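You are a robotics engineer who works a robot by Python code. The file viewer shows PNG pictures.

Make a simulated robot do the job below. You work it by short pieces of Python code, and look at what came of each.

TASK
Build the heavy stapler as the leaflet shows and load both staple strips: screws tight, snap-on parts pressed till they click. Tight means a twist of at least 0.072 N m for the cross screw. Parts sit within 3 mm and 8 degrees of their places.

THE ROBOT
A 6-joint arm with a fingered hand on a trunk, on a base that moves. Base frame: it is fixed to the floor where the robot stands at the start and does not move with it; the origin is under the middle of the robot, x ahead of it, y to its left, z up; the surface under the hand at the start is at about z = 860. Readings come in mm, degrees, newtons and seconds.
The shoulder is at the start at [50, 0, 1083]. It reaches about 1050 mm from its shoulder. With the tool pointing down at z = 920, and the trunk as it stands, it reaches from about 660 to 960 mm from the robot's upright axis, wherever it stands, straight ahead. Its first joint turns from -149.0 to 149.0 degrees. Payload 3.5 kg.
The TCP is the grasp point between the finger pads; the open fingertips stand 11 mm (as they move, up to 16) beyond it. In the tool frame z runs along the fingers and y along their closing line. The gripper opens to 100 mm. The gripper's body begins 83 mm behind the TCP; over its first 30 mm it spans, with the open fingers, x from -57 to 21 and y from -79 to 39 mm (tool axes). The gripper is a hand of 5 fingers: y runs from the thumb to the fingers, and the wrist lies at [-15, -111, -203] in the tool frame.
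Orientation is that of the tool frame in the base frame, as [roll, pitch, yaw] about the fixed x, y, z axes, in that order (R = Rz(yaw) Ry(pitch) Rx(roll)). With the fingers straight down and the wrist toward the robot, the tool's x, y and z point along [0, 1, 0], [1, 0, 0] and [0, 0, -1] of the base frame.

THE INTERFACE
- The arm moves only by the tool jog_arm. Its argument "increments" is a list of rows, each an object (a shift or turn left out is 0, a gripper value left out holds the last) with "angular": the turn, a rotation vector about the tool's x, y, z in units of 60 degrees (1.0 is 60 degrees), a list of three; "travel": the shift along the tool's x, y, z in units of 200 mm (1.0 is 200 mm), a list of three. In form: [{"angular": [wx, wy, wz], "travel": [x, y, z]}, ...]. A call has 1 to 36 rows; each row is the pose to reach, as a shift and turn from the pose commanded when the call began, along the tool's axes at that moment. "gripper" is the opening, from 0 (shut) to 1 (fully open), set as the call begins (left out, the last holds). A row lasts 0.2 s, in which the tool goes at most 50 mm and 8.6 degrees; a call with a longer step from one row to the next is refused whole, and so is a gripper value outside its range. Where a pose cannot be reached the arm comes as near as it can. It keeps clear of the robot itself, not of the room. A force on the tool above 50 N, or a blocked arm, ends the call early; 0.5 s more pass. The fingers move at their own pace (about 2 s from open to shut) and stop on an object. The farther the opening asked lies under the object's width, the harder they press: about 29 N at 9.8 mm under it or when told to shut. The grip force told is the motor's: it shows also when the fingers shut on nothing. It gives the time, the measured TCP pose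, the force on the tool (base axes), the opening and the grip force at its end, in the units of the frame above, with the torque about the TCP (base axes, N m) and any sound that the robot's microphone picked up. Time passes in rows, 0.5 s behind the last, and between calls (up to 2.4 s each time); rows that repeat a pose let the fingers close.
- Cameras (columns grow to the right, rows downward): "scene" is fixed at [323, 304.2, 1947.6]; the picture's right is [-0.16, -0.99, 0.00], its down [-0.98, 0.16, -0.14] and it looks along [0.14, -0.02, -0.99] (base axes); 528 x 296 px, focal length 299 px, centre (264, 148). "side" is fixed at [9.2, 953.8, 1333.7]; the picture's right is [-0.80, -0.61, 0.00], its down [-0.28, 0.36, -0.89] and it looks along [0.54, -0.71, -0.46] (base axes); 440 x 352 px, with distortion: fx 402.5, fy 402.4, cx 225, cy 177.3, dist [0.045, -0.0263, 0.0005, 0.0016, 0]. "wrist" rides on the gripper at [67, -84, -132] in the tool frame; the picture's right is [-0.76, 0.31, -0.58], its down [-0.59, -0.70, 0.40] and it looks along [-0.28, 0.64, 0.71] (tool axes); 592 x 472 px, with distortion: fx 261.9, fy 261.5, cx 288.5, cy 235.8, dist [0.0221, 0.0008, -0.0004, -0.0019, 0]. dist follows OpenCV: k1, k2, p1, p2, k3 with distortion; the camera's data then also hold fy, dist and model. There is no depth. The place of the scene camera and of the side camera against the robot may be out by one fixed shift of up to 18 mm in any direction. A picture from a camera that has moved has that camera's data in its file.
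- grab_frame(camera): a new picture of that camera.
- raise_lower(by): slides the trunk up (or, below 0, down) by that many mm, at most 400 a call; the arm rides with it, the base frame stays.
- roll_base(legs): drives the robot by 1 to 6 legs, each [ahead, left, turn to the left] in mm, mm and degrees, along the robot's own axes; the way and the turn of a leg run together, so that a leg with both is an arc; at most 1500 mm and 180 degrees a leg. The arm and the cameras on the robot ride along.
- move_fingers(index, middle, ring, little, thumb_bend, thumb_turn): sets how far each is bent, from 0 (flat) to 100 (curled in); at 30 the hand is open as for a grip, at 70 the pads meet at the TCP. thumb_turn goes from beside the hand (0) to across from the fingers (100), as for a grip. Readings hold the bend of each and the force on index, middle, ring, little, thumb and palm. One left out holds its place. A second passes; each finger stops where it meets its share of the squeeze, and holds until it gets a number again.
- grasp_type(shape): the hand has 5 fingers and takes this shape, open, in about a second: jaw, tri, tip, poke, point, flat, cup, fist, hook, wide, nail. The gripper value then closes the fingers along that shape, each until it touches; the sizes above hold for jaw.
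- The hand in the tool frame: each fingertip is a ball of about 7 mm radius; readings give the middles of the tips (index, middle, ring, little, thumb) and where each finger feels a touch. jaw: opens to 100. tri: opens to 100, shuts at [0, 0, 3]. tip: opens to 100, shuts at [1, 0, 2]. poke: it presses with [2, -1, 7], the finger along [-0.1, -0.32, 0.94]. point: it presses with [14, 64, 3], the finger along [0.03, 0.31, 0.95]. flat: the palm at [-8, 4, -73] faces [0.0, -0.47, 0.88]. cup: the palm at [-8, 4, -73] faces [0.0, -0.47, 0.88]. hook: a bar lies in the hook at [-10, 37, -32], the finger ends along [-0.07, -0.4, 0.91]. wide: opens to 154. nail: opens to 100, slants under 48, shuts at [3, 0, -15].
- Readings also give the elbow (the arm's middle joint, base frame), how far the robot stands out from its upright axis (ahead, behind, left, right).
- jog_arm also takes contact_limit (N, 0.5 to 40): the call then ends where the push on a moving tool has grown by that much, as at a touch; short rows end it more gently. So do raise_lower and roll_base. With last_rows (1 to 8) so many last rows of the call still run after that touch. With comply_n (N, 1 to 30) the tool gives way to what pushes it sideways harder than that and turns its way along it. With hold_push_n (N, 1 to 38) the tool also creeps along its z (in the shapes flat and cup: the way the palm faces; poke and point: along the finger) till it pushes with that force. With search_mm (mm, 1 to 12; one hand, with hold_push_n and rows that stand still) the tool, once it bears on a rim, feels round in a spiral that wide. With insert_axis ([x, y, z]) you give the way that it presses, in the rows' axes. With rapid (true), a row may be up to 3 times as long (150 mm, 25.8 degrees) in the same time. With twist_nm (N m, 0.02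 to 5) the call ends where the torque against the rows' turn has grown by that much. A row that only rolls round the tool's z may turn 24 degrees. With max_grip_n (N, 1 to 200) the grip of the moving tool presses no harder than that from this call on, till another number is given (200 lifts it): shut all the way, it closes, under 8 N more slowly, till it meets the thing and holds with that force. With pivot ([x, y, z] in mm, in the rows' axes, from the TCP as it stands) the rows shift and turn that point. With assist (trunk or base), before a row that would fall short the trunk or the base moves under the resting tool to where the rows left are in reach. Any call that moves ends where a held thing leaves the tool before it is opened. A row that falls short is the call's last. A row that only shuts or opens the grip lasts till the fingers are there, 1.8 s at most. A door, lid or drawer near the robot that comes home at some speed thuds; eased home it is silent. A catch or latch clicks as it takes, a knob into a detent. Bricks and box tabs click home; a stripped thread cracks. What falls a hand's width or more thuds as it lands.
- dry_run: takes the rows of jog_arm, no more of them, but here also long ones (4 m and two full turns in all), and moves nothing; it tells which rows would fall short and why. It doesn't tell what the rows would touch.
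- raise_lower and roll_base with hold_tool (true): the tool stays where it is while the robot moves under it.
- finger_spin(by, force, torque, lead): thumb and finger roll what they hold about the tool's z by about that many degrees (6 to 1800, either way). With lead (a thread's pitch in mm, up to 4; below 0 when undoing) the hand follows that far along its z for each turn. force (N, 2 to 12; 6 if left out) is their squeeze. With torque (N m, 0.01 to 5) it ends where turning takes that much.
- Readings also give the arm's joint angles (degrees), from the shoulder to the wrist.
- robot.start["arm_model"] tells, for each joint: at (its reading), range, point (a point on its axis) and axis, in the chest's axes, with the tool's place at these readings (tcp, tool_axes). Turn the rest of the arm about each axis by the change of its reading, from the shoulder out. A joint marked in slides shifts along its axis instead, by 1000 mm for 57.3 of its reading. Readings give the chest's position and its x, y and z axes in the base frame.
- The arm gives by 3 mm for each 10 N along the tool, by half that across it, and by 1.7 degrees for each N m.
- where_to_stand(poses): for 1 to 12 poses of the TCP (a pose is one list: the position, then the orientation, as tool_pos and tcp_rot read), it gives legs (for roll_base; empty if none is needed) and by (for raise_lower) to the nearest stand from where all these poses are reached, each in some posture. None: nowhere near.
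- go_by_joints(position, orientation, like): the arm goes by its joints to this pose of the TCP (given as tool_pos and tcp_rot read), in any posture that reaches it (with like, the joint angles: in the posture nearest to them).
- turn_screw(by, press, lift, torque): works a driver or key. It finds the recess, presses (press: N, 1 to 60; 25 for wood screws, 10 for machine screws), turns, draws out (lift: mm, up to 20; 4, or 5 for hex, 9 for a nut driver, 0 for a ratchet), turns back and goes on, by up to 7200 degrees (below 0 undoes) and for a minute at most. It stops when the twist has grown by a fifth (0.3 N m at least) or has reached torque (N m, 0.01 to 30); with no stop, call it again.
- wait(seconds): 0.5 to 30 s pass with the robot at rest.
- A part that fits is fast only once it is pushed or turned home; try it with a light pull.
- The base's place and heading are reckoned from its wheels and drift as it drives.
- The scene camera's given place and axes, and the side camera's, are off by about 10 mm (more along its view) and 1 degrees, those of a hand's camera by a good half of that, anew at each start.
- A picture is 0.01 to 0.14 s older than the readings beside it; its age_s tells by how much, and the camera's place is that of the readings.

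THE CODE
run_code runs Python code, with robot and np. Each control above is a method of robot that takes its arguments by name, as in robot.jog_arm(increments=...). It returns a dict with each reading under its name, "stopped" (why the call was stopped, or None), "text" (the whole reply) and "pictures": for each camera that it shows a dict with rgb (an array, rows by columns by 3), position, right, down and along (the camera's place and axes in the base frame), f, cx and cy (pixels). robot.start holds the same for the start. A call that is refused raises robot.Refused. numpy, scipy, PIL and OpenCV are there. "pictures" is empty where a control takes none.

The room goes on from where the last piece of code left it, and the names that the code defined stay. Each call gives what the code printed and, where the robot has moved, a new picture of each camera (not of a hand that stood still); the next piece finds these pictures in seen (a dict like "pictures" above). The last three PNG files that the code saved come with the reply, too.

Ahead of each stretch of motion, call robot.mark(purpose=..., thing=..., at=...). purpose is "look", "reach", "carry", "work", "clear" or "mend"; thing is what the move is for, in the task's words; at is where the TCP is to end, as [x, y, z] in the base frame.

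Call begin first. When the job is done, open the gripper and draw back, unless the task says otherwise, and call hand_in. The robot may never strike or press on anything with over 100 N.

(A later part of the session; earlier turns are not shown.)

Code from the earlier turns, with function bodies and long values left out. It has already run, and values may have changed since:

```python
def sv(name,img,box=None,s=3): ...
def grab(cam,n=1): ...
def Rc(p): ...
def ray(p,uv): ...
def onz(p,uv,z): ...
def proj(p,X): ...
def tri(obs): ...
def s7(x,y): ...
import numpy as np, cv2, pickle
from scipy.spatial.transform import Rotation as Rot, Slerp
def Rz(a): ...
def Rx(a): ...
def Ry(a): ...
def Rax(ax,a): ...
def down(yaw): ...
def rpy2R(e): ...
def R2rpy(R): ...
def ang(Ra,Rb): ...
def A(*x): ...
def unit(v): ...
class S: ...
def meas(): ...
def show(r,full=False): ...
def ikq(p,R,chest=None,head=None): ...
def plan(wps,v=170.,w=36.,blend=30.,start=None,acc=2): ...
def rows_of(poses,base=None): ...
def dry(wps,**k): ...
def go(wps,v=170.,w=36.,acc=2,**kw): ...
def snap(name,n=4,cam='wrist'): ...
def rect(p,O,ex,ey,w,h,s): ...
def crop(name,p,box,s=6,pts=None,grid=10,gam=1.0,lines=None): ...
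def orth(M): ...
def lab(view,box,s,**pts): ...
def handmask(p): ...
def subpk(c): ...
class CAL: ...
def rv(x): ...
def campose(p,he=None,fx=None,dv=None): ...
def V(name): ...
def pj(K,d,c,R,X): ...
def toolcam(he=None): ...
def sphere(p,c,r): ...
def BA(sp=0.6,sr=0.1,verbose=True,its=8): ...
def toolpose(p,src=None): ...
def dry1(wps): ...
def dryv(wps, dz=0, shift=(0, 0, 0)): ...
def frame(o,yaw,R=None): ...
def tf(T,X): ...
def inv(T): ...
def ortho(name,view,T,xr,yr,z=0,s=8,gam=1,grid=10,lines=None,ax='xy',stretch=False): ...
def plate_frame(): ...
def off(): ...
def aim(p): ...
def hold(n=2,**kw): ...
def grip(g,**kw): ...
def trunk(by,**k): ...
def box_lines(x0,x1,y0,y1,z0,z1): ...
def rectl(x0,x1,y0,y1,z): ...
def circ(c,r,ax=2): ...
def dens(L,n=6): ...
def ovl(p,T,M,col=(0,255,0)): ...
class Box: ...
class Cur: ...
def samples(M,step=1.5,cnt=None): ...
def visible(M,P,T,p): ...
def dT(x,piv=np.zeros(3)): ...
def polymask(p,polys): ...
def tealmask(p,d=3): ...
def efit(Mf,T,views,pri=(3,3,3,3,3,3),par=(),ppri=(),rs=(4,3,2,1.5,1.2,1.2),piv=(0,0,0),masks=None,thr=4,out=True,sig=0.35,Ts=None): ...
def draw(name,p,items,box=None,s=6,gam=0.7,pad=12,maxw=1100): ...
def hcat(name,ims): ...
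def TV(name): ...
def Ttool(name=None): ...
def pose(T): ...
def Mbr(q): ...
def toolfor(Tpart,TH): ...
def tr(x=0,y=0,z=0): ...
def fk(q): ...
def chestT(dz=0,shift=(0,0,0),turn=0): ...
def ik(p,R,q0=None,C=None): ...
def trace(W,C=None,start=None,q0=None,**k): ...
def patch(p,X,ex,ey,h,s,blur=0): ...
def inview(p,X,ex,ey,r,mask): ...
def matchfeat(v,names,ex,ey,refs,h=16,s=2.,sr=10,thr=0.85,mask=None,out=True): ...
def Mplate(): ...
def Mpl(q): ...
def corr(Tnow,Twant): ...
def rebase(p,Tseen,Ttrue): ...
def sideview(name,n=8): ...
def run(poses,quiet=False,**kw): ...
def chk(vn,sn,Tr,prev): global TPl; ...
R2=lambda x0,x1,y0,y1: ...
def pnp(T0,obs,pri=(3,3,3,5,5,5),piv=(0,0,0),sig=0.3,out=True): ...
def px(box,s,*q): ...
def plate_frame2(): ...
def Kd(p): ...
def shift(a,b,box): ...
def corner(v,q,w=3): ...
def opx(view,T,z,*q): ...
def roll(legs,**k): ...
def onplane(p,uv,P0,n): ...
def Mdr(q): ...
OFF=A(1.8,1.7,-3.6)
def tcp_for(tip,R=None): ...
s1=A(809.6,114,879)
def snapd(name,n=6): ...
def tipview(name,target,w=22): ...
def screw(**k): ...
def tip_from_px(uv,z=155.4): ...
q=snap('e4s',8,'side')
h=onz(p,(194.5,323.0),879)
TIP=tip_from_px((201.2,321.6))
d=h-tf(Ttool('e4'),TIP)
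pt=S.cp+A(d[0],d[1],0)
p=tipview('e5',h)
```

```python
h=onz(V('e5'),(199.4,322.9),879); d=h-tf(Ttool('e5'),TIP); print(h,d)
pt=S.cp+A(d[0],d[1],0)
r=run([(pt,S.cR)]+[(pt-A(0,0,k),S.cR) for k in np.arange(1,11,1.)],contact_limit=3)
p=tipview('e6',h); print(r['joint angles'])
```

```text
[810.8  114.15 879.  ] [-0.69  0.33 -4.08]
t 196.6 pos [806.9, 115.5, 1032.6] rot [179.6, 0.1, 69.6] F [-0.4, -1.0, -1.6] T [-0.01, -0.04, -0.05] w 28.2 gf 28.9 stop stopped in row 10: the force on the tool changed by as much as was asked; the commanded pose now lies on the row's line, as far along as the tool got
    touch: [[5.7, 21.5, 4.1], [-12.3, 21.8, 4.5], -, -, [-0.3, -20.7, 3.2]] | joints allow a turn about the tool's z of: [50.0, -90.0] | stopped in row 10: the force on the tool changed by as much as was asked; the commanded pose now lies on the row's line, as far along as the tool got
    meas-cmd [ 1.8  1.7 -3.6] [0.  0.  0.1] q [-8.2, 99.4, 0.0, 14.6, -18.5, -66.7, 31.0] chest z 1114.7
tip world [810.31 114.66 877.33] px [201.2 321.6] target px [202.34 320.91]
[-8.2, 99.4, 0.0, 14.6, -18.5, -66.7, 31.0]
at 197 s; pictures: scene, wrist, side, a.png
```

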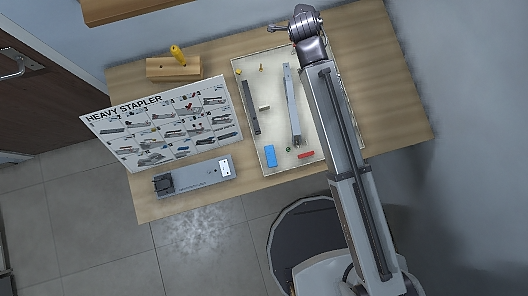

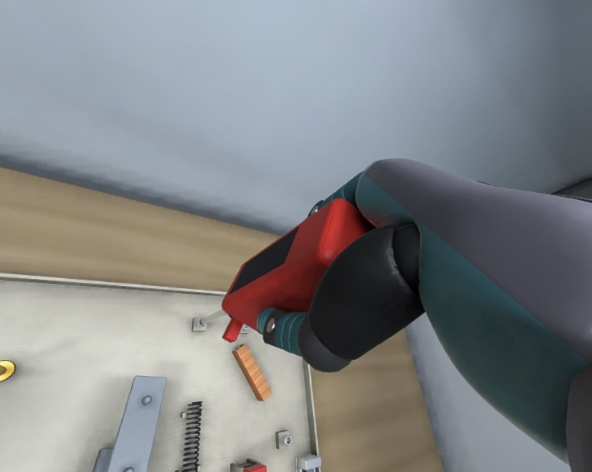

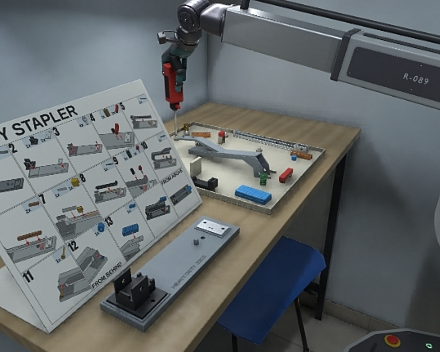

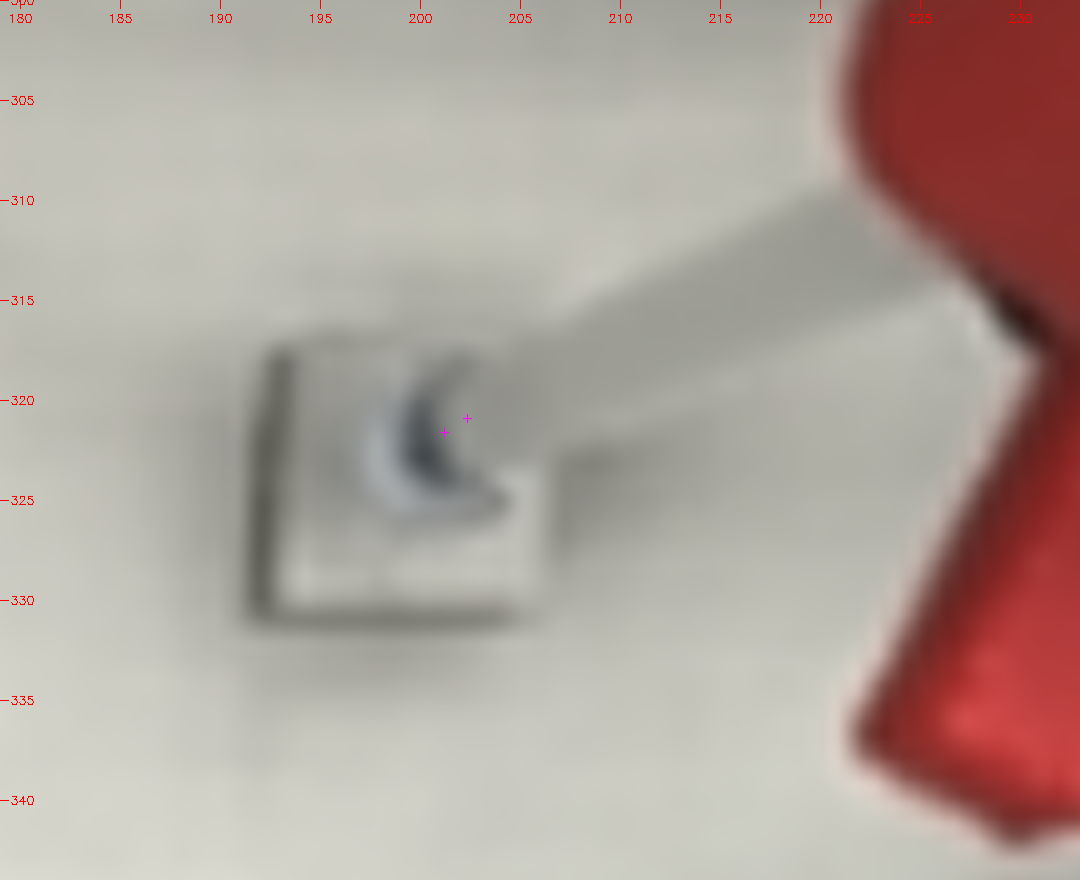

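```python
def rollposes(angles):
    t=S.cp+S.cR@TIP; return [(t-S.cR@Rz(a)@TIP,S.cR@Rz(a)) for a in angles]
r=run(rollposes([0,0,0,0,0]),hold_push_n=6)
r=run(rollposes([-5,-10,-15,-20,-25,-30,-30]),hold_push_n=6)
p=tipview('e7',h)
```

```text
t 197.8 pos [806.4, 115.4, 1032.3] rot [179.5, 0.1, 69.6] F [0.2, -1.3, 2.2] T [-0.01, -0.02, -0.01] w 28.2 gf 29.2 stop None
    mean force: [0.08, -0.23, 1.04] | touch: [[5.1, 20.9, 4.4], [-12.0, 20.8, 4.0], -, -, [-0.2, -20.3, 2.9]] | joints allow a turn about the tool's z of: [50.0, -90.0]
    meas-cmd [ 1.8  1.7 -3.6] [-0.03 -0.09  0.1 ] q [-8.3, 99.3, 0.0, 14.6, -18.6, -66.6, 31.1] chest z 1114.7
t 199.5 pos [807.3, 113.6, 1033.1] rot [179.5, 0.6, 99.4] F [0.1, -0.4, 2.7] T [0.01, 0.02, -0.01] w 28.2 gf 29.0 stop None
    touch: [[5.5, 20.4, 3.3], [-12.1, 20.6, 3.3], -, -, [-0.7, -21.1, 3.3]] | joints allow a turn about the tool's z of: [80.0, -60.0]
    meas-cmd [ 1.8  1.7 -3.6] [-0.28 -0.25 -0.1 ] q [-3.7, 99.4, 0.0, 14.3, 3.5, -62.0, -6.5] chest z 1114.7
tip world [811.48 113.5  877.82] px [201.2 321.6] target px [200.71 321.55]
at 204 s; pictures: scene, wrist, side, a.png
```

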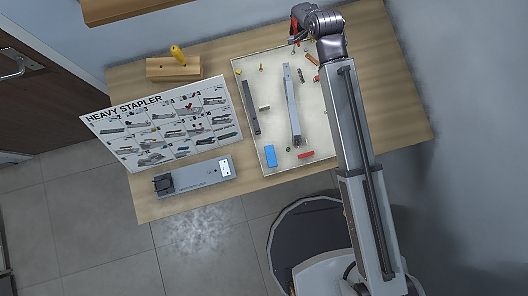

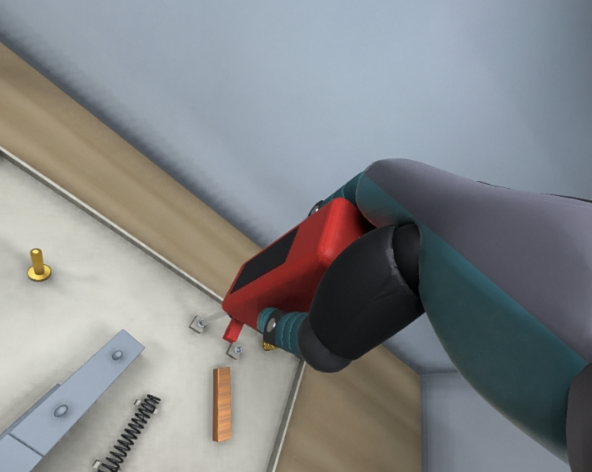

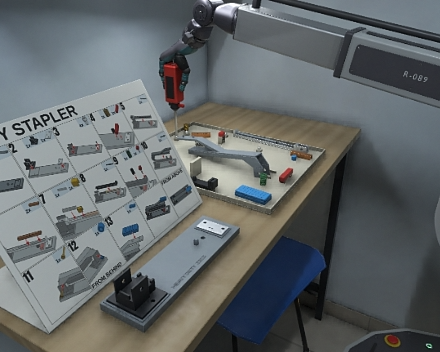

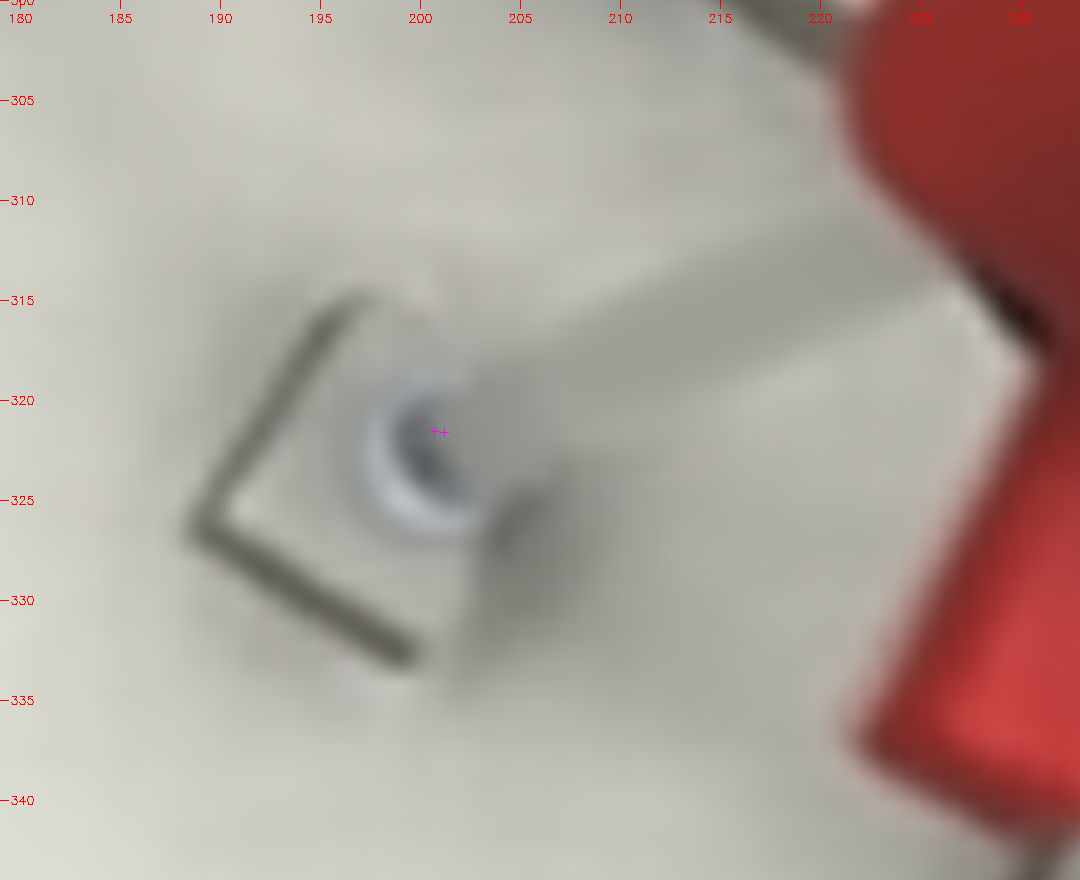

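```python
r=run([(S.cp+A(0,0,k),S.cR) for k in(0.7,1.5,3,5,7,9,12,15,18,21,23)])
p=tipview('e8',h)
q=snap('e8s',8,'side'); q['fixed']='side'; crop('b.png',q,(160,100,200,150),16)
```

```text
t 210.2 pos [807.0, 115.0, 1054.1] rot [179.5, 0.5, 99.3] F [-0.9, -0.9, -2.6] T [0.0, -0.02, -0.02] w 27.8 gf 29.1 stop None
    touch: [[6.6, 20.4, 4.1], [-12.2, 20.6, 3.7], -, -, [-1.4, -21.3, 2.9]] | joints allow a turn about the tool's z of: [80.0, -60.0]
    meas-cmd [ 1.5  3.1 -5.6] [-0.18 -0.24 -0.2 ] q [-3.7, 101.0, 0.0, 14.5, 3.4, -63.7, -6.2] chest z 1114.7
tip world [811.02 114.22 898.29] px [201.2 321.6] target px [194.77 324.83]
at 210 s; pictures: scene, wrist, side, a.png, b.png
```

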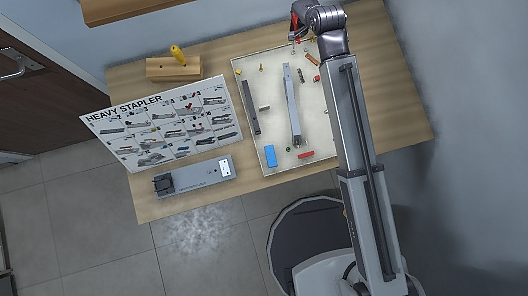

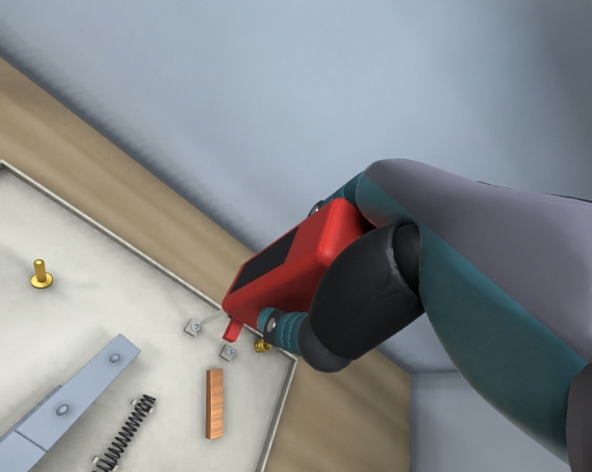

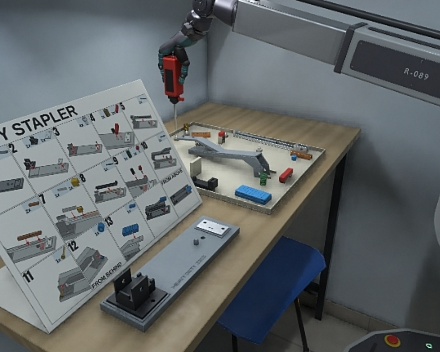

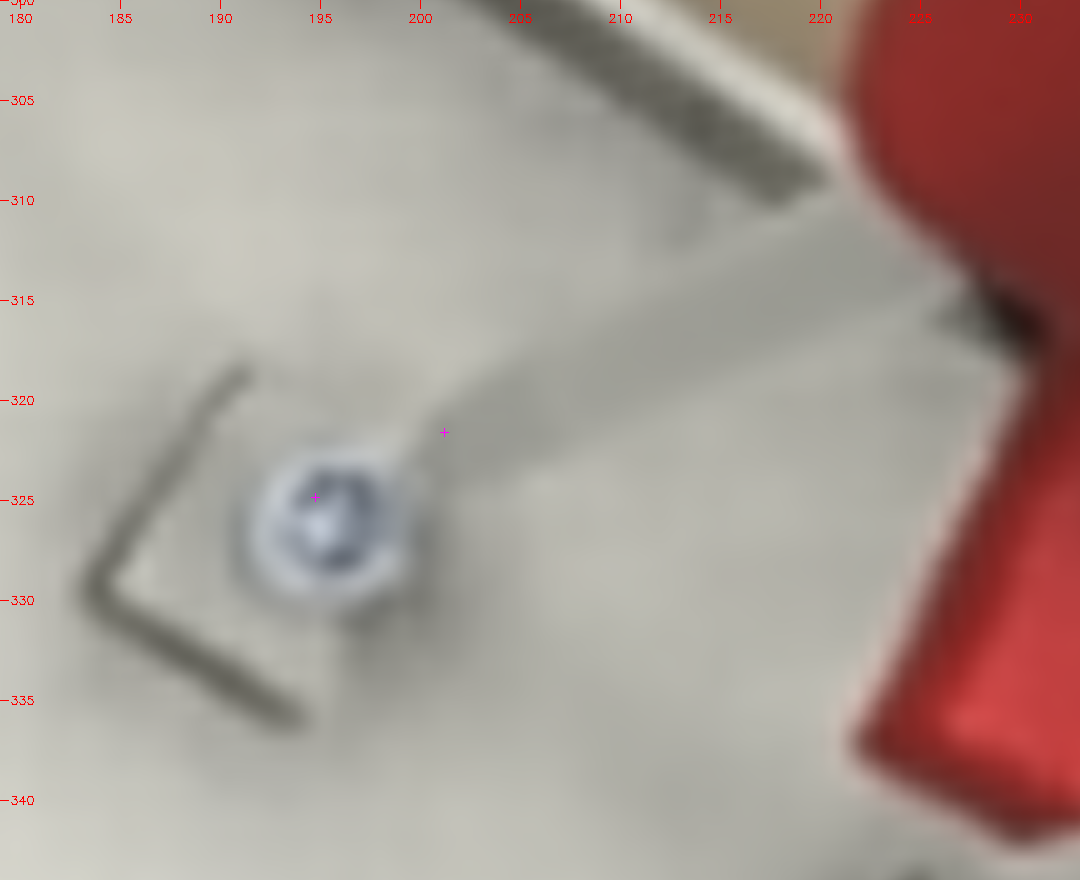

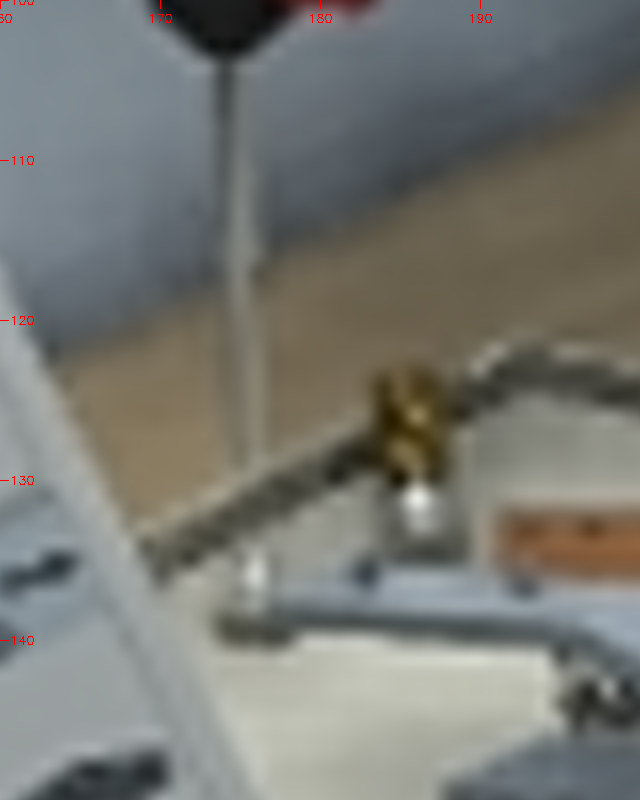

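```python
TIP=tip_from_px((200.8,322.4)); h=onz(V('e8'),(195.6,325.8),878.5); d=h-tf(Ttool('e8'),TIP); print(TIP,h,d)
pt=S.cp+A(d[0],d[1],0)
r=run([(pt+A(0,0,d[2]*k),S.cR) for k in(.15,.45,.72,.85)]+[(pt+A(0,0,d[2]-k),S.cR) for k in np.arange(-2,6,1.)],contact_limit=3)
p=tipview('e9',h)
```

```text
[  0.31   0.83 155.4 ] [810.74 112.67 878.5 ] [  0.58  -1.35 -19.79]
t 212.8 pos [808.8, 114.3, 1033.3] rot [179.5, 0.5, 99.3] F [0.2, 0.7, -3.4] T [0.03, -0.02, 0.0] w 28.4 gf 29.1 stop stopped in row 10: the force on the tool changed by as much as was asked; the commanded pose now lies on the row's line, as far along as the tool got
    touch: [[6.4, 21.3, 4.3], [-11.1, 21.3, 4.0], -, -, [0.9, -20.9, 3.6]] | joints allow a turn about the tool's z of: [80.0, -60.0] | stopped in row 10: the force on the tool changed by as much as was asked; the commanded pose now lies on the row's line, as far along as the tool got
    meas-cmd [ 1.8  1.7 -3.6] [-0.18 -0.24 -0.2 ] q [-3.6, 99.5, 0.0, 14.4, 3.5, -62.1, -6.5] chest z 1114.6
tip world [811.67 113.31 877.95] px [200.8 322.4] target px [200.86 323.44]
at 213 s; pictures: scene, wrist, side, a.png
```

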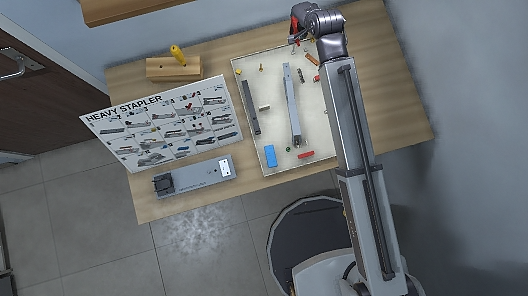

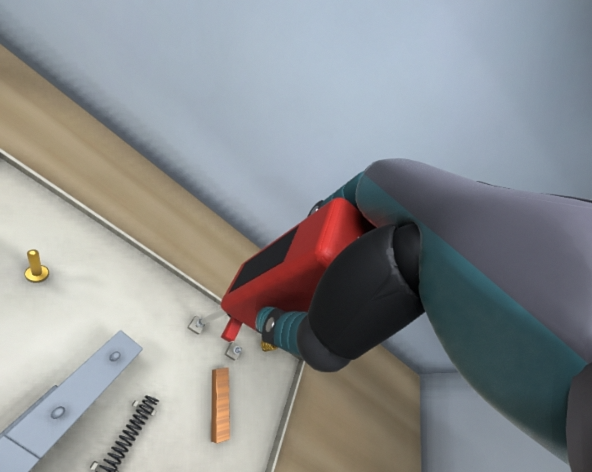

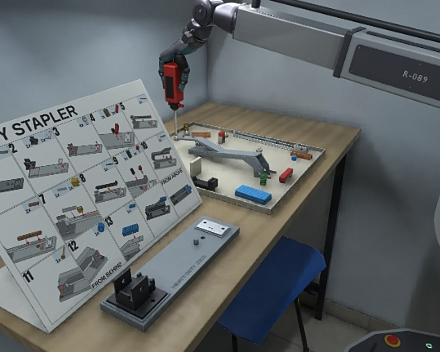

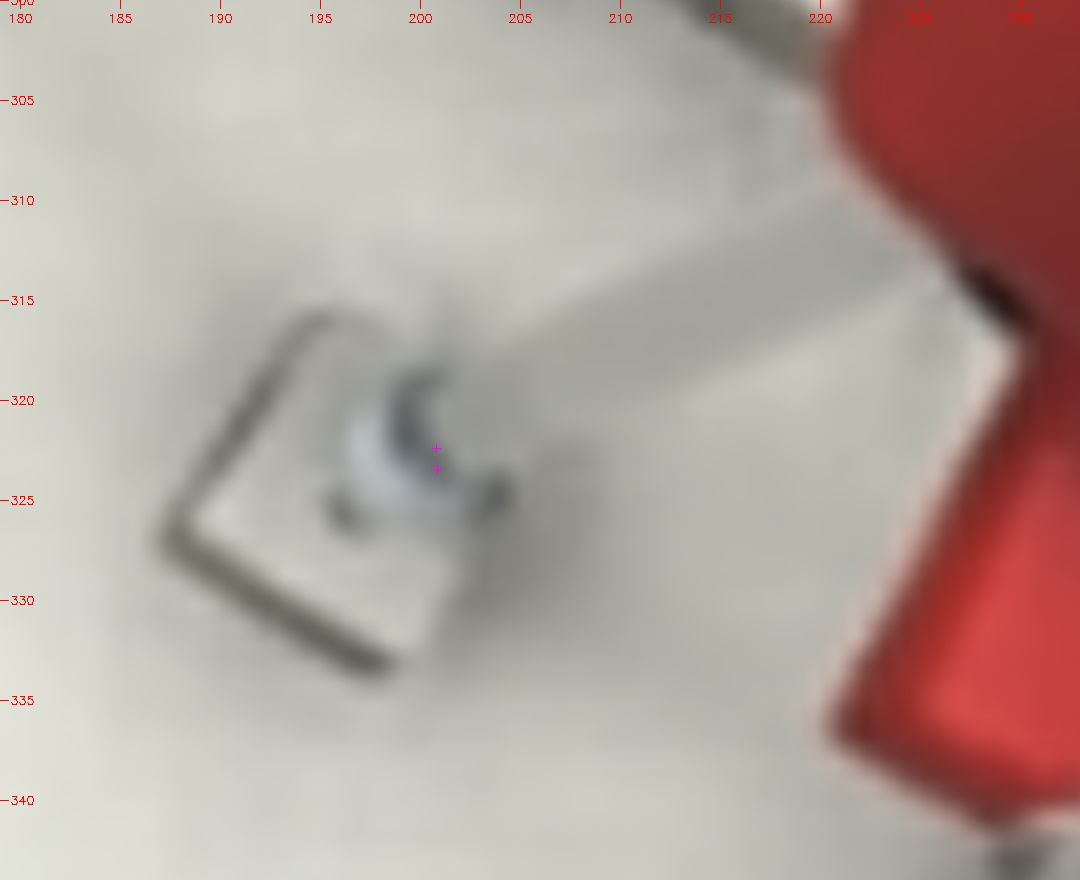

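```python
p=V('e9'); d=onz(p,(199.6,323.5),878.5)-onz(p,(200.4,321.9),878.5); print(d)
r=run([(S.cp+d*k,S.cR) for k in(.5,1,1,1,1,1,1,1,1)],hold_push_n=12); print(r['text'])
p=tipview('e10',h)
```

```text
[-1.71 -0.39  0.  ]
t 214.8 pos [805.6, 112.7, 1031.4] rot [179.3, 0.3, 99.5] F [0.7, 0.1, 9.1] T [0.05, -0.09, 0.05] w 28.6 gf 28.5 stop None
    mean force: [0.06, 0.1, 8.9] | touch: [[6.0, 21.2, 4.3], [-10.4, 20.6, 3.8], -, -, [-0.3, -21.2, 2.3]] | joints allow a turn about the tool's z of: [80.0, -60.0]
    meas-cmd [ 1.8  1.7 -3.6] [ 0.05 -0.4   0.  ] q [-3.5, 99.3, 0.0, 14.2, 3.9, -61.9, -6.7] chest z 1114.6
time_s: 214.8
tool_pos: [805.6, 112.7, 1031.4]
tcp_rot: [179.3, 0.3, 99.5]
ft_force: [0.7, 0.1, 9.1]
mean force: [0.06, 0.1, 8.9]
wrist_torque: [0.05, -0.09, 0.05]
grip_width: 28.6
gripper_force: 28.5
shape: jaw
bend: [55.0, 55.0, 62.0, 64.0, 58.0, 100.0]
finger forces: [17.4, 10.7, 0.0, 0.0, 27.6, 0.0]
fingertips: [[5.9, 25.3, 4.0], [-10.3, 26.4, 4.9], [-27.5, 17.0, -1.0], [-42.5, 17.1, -12.7], [-1.8, -24.4, 2.9]]
touch: [[6.0, 21.2, 4.3], [-10.4, 20.6, 3.8], -, -, [-0.3, -21.2, 2.3]]
joint angles: [-3.5, 99.3, 0.0, 14.2, 3.9, -61.9, -6.7]
elbow: [600.2, 72.7, 1217.2]
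joints allow a turn about the tool's z of: [80.0, -60.0]
trunk travel left (down, up): [-610.0, 100.0]
robot x, y, heading: [-67.8, 32.9, -0.1]
stands out: [936.0, 340.0, 318.0, 320.0]
chest position: [-71.4, 36.5, 1114.6]
chest axes: [[1.0, -0.0004, 0.0011], [0.0004, 1.0, -0.0007], [-0.0011, 0.0007, 1.0]]
tip world [809.38 112.36 876.01] px [200.8 322.4] target px [202.3  320.71]
at 219 s; pictures: scene, wrist, side, a.png
```

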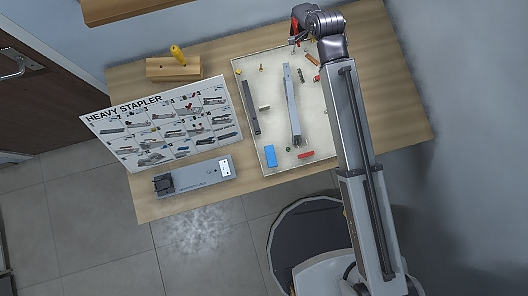

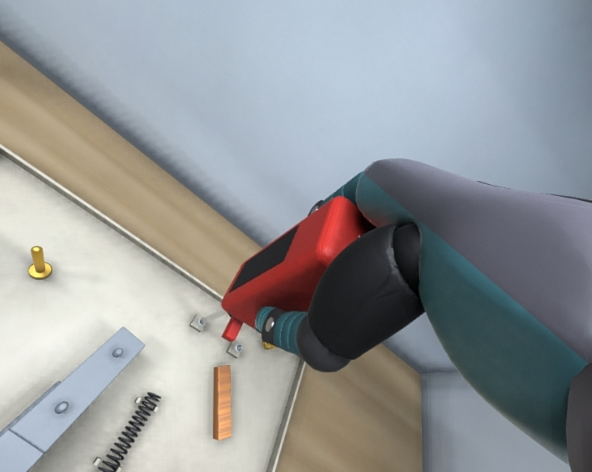

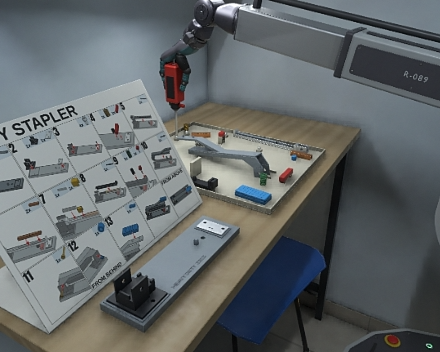

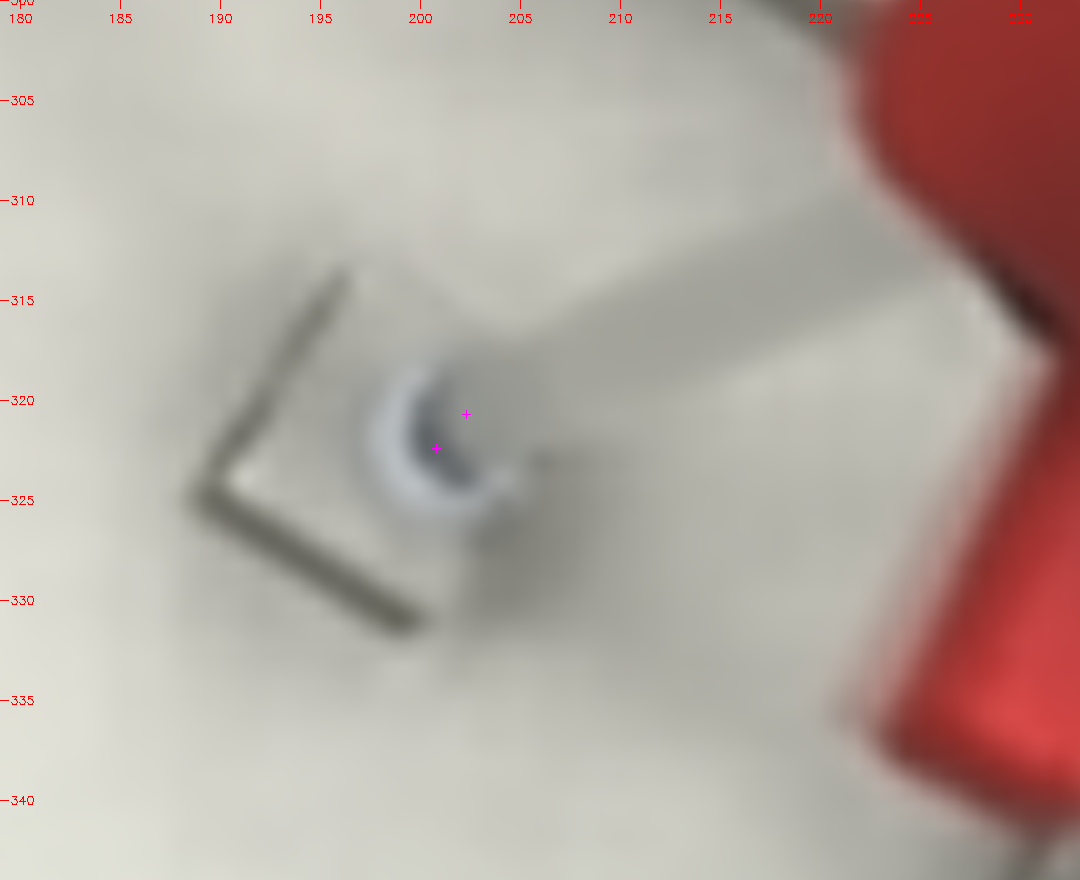

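```python
r=run([(S.cp+A(0,0,k),S.cR) for k in(1,2,3,4,5,6,7.5,9,11,14,17,20,23,25)])
p=tipview('e11',h)
q=snap('e11s',8,'side'); q['fixed']='side'; crop('b.png',q,(160,100,200,150),16)
```

```text
t 226.0 pos [806.2, 111.5, 1050.8] rot [179.7, 0.5, 99.4] F [0.2, 0.1, -2.8] T [0.01, 0.01, 0.0] w 28.6 gf 28.9 stop None
    touch: [[5.6, 21.3, 3.9], [-11.0, 21.1, 3.8], -, -, [-0.2, -20.5, 2.5]] | joints allow a turn about the tool's z of: [80.0, -60.0]
    meas-cmd [ 2.4  0.5 -9.2] [-0.21 -0.04 -0.1 ] q [-3.5, 100.9, 0.0, 14.4, 3.7, -63.7, -6.5] chest z 1115.0
tip world [808.98 111.1  895.81] px [200.8 322.4] target px [195.11 322.82]
at 226 s; pictures: scene, wrist, side, a.png, b.png
```

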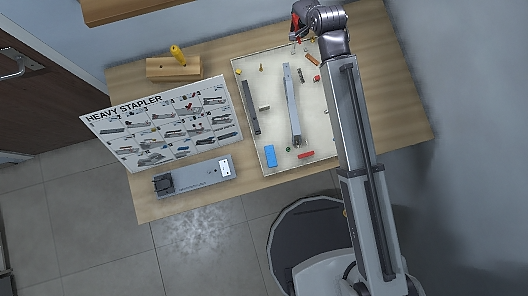

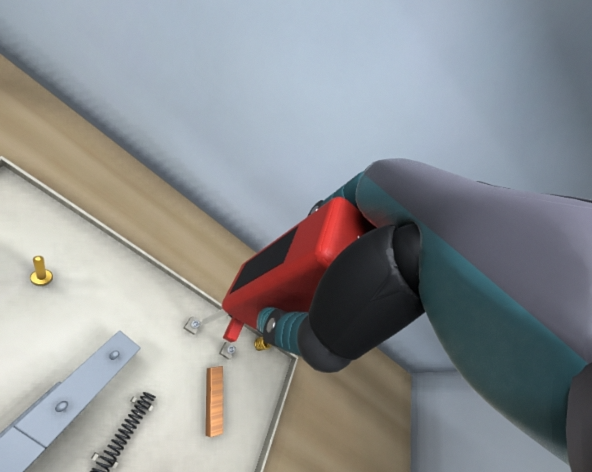

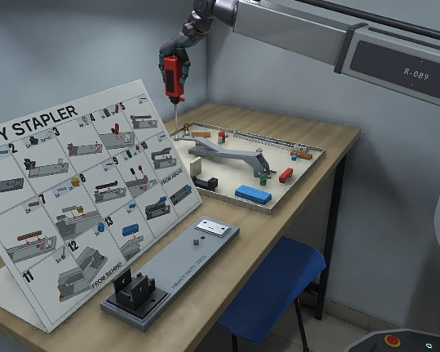

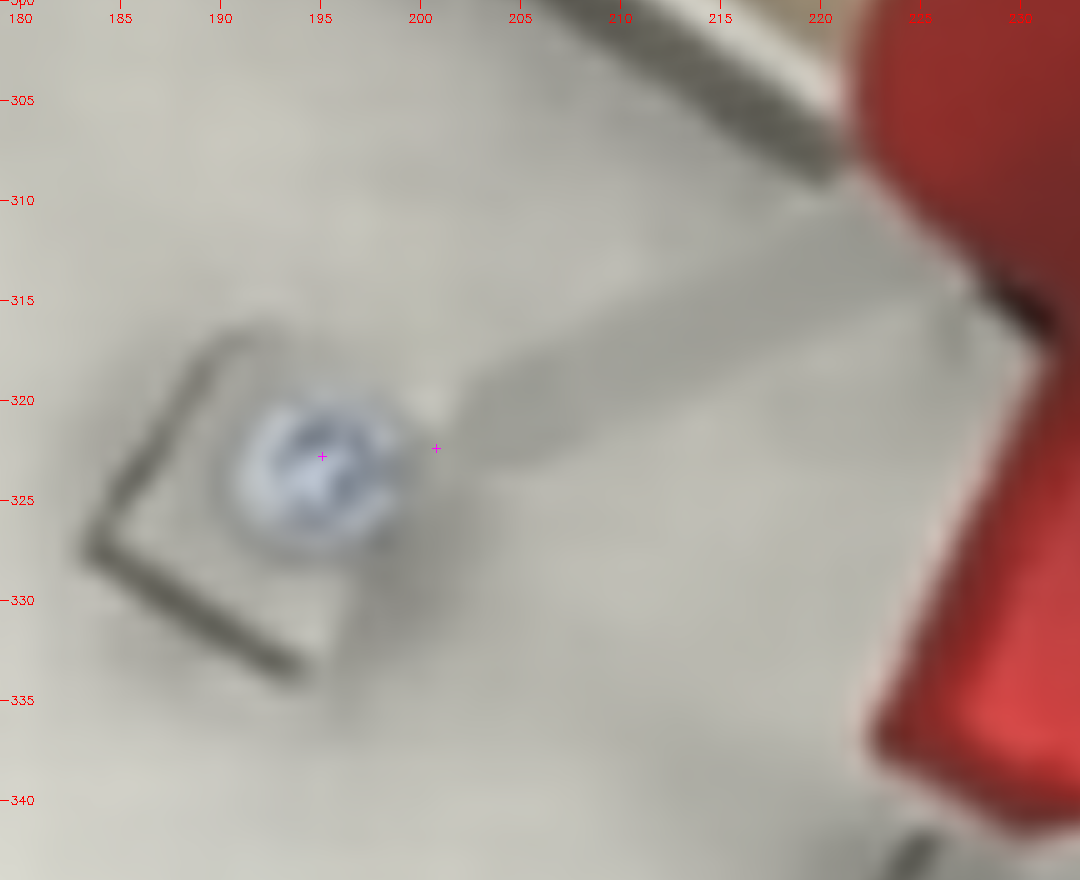

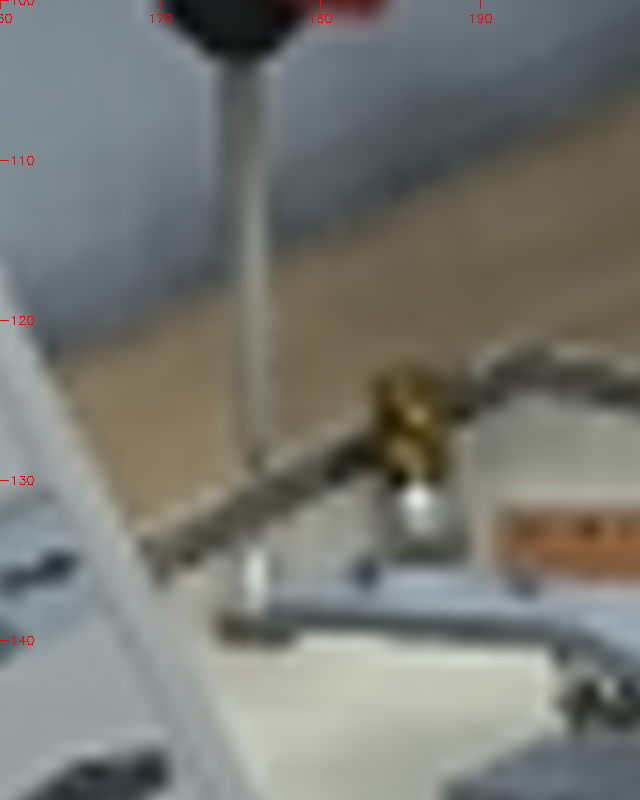

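```python
def Mdrv(q):
    a,y0,y1,z0,z1=q
    return [Cur(rectl_yz(a,y0,y1,z0,z1))]
def rectl_yz(x,y0,y1,z0,z1): return np.array([(x,y0,z0),(x,y1,z0),(x,y1,z1),(x,y0,z1),(x,y0,z0)])
TDw=frame(A(800.6,601.4,1084.8),0,down(-6.5))
p=V('d3'); print(tf(inv(TDw),onplane(p,px((150,150),4,(592,300),(540,448),(318,573),(372,452)),tf(TDw,(20.3,0,0)),TDw[:3,0])))
p=V('d2'); print(tf(inv(TDw),onplane(p,px((130,190),5,(524,392),(442,541),(295,624),(362,500)),tf(TDw,(20.3,0,0)),TDw[:3,0])))
```

```text
[[ 20.3   16.7   32.13]
 [ 20.3  -11.74  29.26]
 [ 20.3  -11.23  93.41]
 [ 20.3   17.7  100.53]]
[[ 20.3   15.71  34.49]
 [ 20.3  -11.86  32.78]
 [ 20.3  -11.11  98.36]
 [ 20.3   18.2  108.8 ]]
at 226 s; pictures: none, as the robot has not moved
```

```python
def Mdrv(q):
    a,hy,z0,z1=q
    return [Box(20,a,-hy,hy,z0,z1)]
T_,qd=efit(Mdrv,TDw,[V('d2'),V('d3')],pri=(.3,.3,.3,.1,.1,.3),par=(21.6,14,28,92),ppri=(1,1,3,3),rs=(3,2,1.5,1.2,1.2))
MD=Mdrv(qd); TDh={}
T0=inv(Ttool('d3'))@T_
for v in('d4','d5','e1','e2','e3','e4','e5','e6','e7','e8','e9','e10','e11'):
    T0=efit(MD,T0,[TV(v)],pri=(1.5,1.5,1.5,2,2,3),rs=(4,3,2,1.5,1.2,1.2),piv=(0,0,62),out=False); TDh[v]=T0
    t=tf(T0,(0,0,217.5)); print(v,T0[:3,3],tf(T0,(0,0,62)),'tip',t,proj(toolcam(),t),np.degrees(Rot.from_matrix(T0[:3,:3]).as_rotvec()),'tip z',tf(Ttool(v),t)[2].round(1))
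draw('a.png',TV('e11'),[(MD,T0)],box=(190,190,350,350),s=6)
```

```text
fit dx [ 0.49  0.26  0.04 -0.    0.    0.01] +- [0.2  0.26 0.3  0.09 0.08 0.25] par [21.79 12.32 29.91 94.52] [(120, 0.19), (120, 0.19)]
d4 [  1.29  -2.03 -61.6 ] [ 1.16 -1.47  0.4 ] tip [  0.82  -0.08 155.89] [199.75 323.04] [-0.52 -0.12  1.05] tip z 866.6
d5 [  1.72  -0.99 -61.87] [ 2.56 -0.57  0.12] tip [  4.69   0.48 155.6 ] [196.96 320.66] [-0.38  0.79  1.07] tip z 938.3
e1 [  0.16  -1.35 -61.94] [ 0.45 -0.65  0.05] tip [  1.18   1.1  155.54] [200.18 321.77] [-0.64  0.28  1.26] tip z 953.6
e2 [  0.71  -1.45 -61.56] [ 0.2  -0.56  0.44] tip [ -1.09   1.68 155.91] [202.19 322.4 ] [-0.83 -0.47  1.29] tip z 886.3
e3 [  0.33  -0.72 -61.79] [ 0.81 -0.1   0.21] tip [  2.03   1.45 155.69] [199.61 321.09] [-0.57  0.45 -0.11] tip z 878.1
e4 [  0.74  -0.04 -61.46] [0.69 0.05 0.54] tip [  0.56   0.26 156.04] [200.09 322.88] [-0.08 -0.05  0.02] tip z 900.8
e5 [  0.66   0.09 -61.3 ] [0.64 0.17 0.7 ] tip [  0.6    0.37 156.2 ] [200.06 322.8 ] [-0.07 -0.02 -0.03] tip z 882.3
e6 [  0.48   0.2  -61.15] [0.57 0.34 0.85] tip [  0.79   0.68 156.35] [200.02 322.46] [-0.13  0.08 -0.11] tip z 876.4
e7 [  0.64   0.54 -61.54] [0.67 0.26 0.46] tip [  0.75  -0.43 155.96] [199.61 323.39] [ 0.26  0.03 -0.37] tip z 877.2
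e8 [  0.76   0.51 -61.39] [0.68 0.26 0.61] tip [  0.48  -0.36 156.11] [199.82 323.48] [ 0.23 -0.07 -0.16] tip z 897.6
e9 [  0.9    0.57 -60.92] [1.04 0.34 1.08] tip [  1.38  -0.23 156.58] [198.99 323.01] [0.21 0.12 0.93] tip z 876.8
e10 [  0.57   0.73 -62.52] [ 0.81  0.42 -0.52] tip [  1.39  -0.37 154.97] [199.44 322.88] [ 0.29  0.22 -1.95] tip z 876.4
e11 [  1.52  -0.04 -61.95] [1.   0.15 0.04] tip [ -0.32   0.61 155.54] [201.16 322.91] [-0.17 -0.49 -0.25] tip z 895.7
at 226 s; pictures: a.png
```

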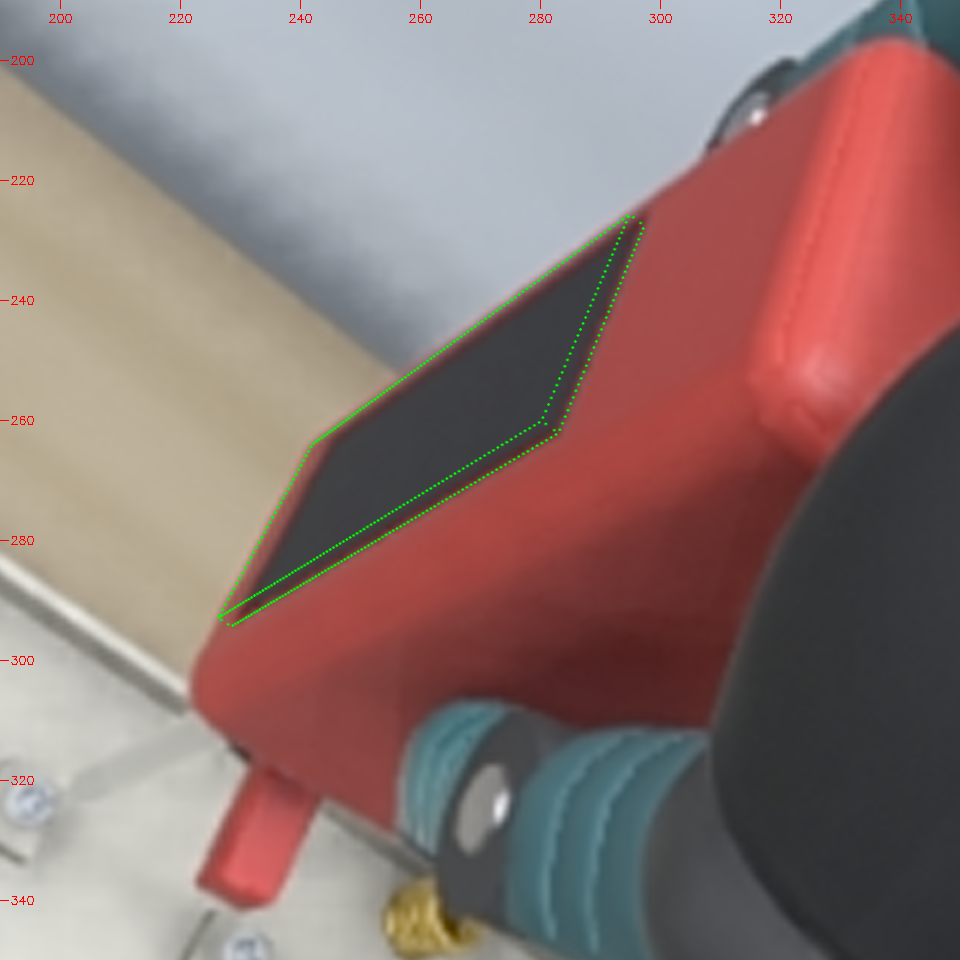

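```python
TIP=tip_from_px((202.0,322.1),155.5); h=onz(V('e11'),(195.1,323.2),878.5); Tt=Ttool('e11'); d=h-tf(Tt,TIP); print(TIP,h,d)
S.cp=meas()[0]-OFF
t=S.cp+S.cR@TIP+d+A(0,0,3.5); Rn=Rz(-30)@S.cR; Rn=down(np.degrees(np.arctan2(Rn[1,1],Rn[0,1])))
r=go([(t-Rn@TIP,Rn)],v=40)
p=tipview('e12',h)
```

```text
[ -0.66   1.71 155.5 ] [810.44 112.42 878.5 ] [  0.42   2.13 -17.22]
t 227.7 pos [808.8, 116.2, 1037.1] rot [179.9, 0.1, 69.6] F [0.5, -1.0, -3.2] T [0.0, 0.01, 0.03] w 28.6 gf 29.3 stop None
    touch: [[6.0, 21.3, 4.7], [-10.6, 21.9, 4.8], -, -, [-0.4, -21.2, 3.4]] | joints allow a turn about the tool's z of: [50.0, -90.0]
    meas-cmd [ 2.63  4.05 -3.6 ] [-0.13 -0.06  0.1 ] q [-8.3, 99.8, 0.0, 14.8, -18.3, -67.4, 30.8] chest z 1115.0
tip world [811.25 115.16 882.12] px [202.  322.1] target px [203.17 323.83]
at 228 s; pictures: scene, wrist, side, a.png
```

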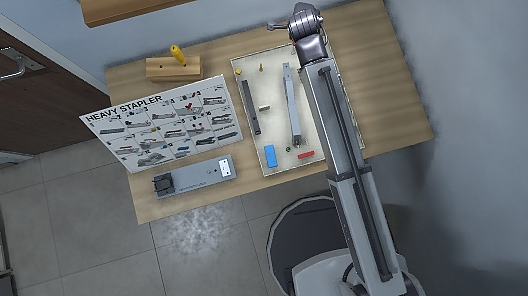

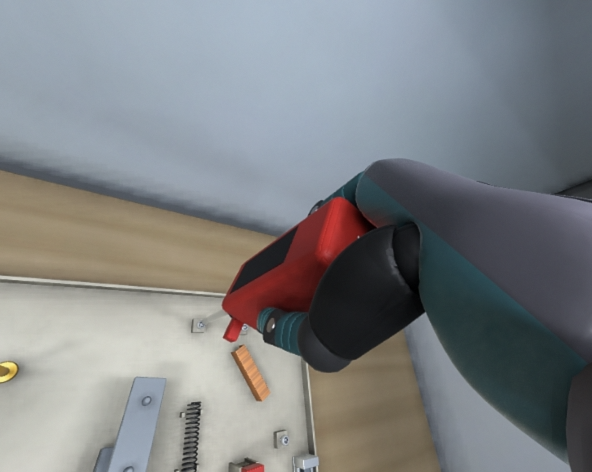

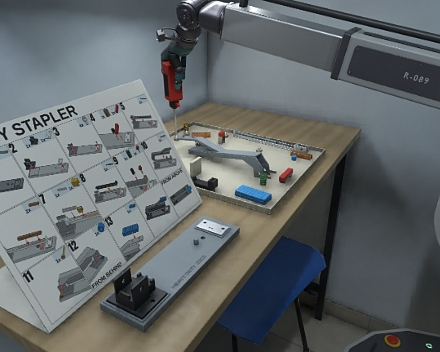

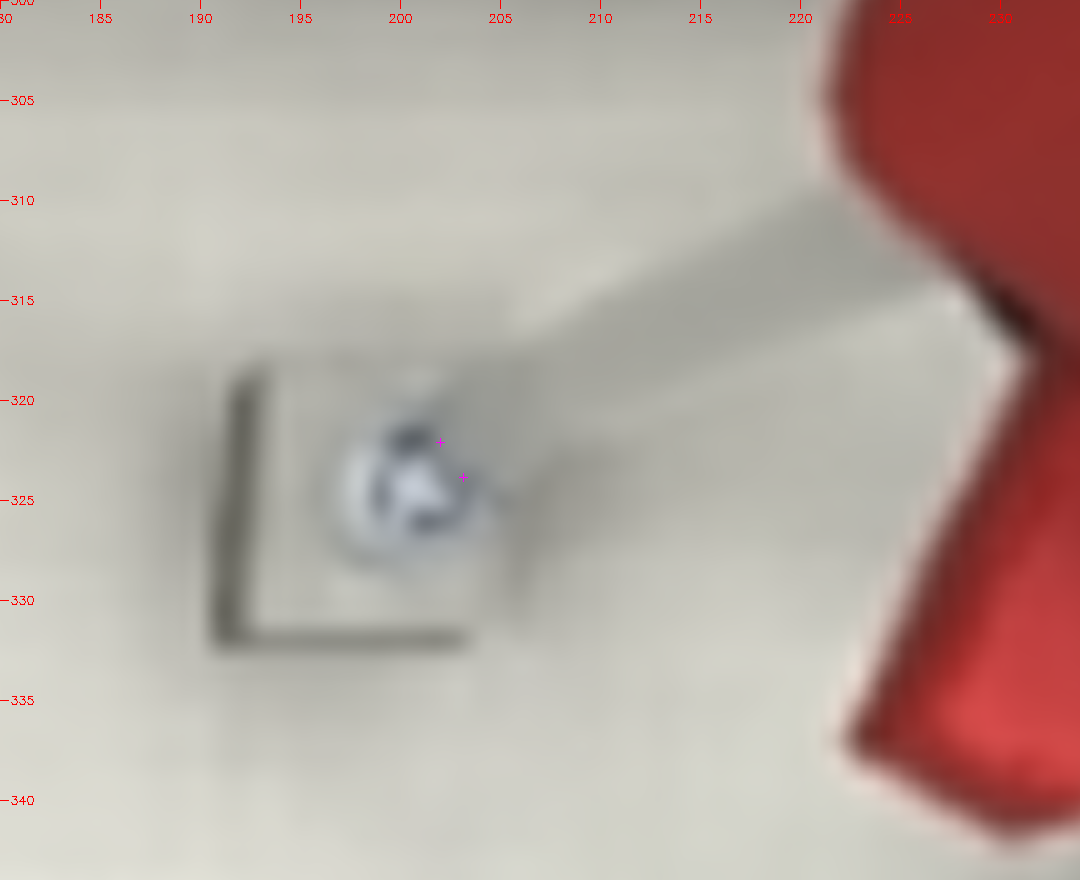

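```python
def seat(view,headpx,tippx,zh=878.5,push=6,name=None):
    global TIP
    TIP=tip_from_px(tippx,155.5); h=onz(V(view),headpx,zh); d=h-tf(Ttool(view),TIP); print('head',h,'d',d)
    pt=S.cp+A(d[0],d[1],0)
    r=run([(pt,S.cR)]*2+[(pt+A(0,0,-k),S.cR) for k in np.arange(1,-d[2]+8,1.)],contact_limit=3)
    r=run([(S.cp,S.cR)]*5,hold_push_n=push)
    return h
h=seat('e12',(201,324.1),(202.3,321.9))
p=tipview('e13',h)
```

```text
head [809.86 114.65 878.5 ] d [-1.63 -0.23 -3.62]
t 230.2 pos [807.0, 115.9, 1033.3] rot [179.9, 0.1, 69.7] F [-1.1, 0.2, -2.3] T [0.01, -0.01, -0.01] w 28.6 gf 29.0 stop stopped in row 10: the force on the tool changed by as much as was asked; the commanded pose now lies on the row's line, as far along as the tool got
    touch: [[6.2, 20.9, 4.5], [-11.0, 20.9, 3.6], -, -, [-0.3, -21.1, 2.8]] | joints allow a turn about the tool's z of: [50.0, -90.0] | stopped in row 10: the force on the tool changed by as much as was asked; the commanded pose now lies on the row's line, as far along as the tool got
    meas-cmd [ 1.8  1.7 -3.6] [-0.13 -0.06  0.2 ] q [-8.2, 99.5, 0.0, 14.6, -18.3, -67.0, 30.7] chest z 1115.0
t 231.3 pos [806.6, 114.6, 1031.9] rot [179.8, 0.1, 69.7] F [1.1, 0.9, 1.2] T [-0.02, -0.03, -0.02] w 28.6 gf 29.0 stop None
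    mean force: [0.17, 0.03, 0.97] | touch: [[5.5, 20.5, 3.8], [-10.9, 21.0, 4.0], -, -, [0.5, -20.8, 3.3]] | joints allow a turn about the tool's z of: [50.0, -90.0]
    meas-cmd [ 1.8  1.7 -3.6] [-0.16 -0.15  0.2 ] q [-8.3, 99.4, 0.0, 14.6, -18.4, -66.9, 30.8] chest z 1115.0
tip world [809.22 112.91 876.88] px [202.3 321.9] target px [201.34 320.76]
at 231 s; pictures: scene, wrist, side, a.png
```

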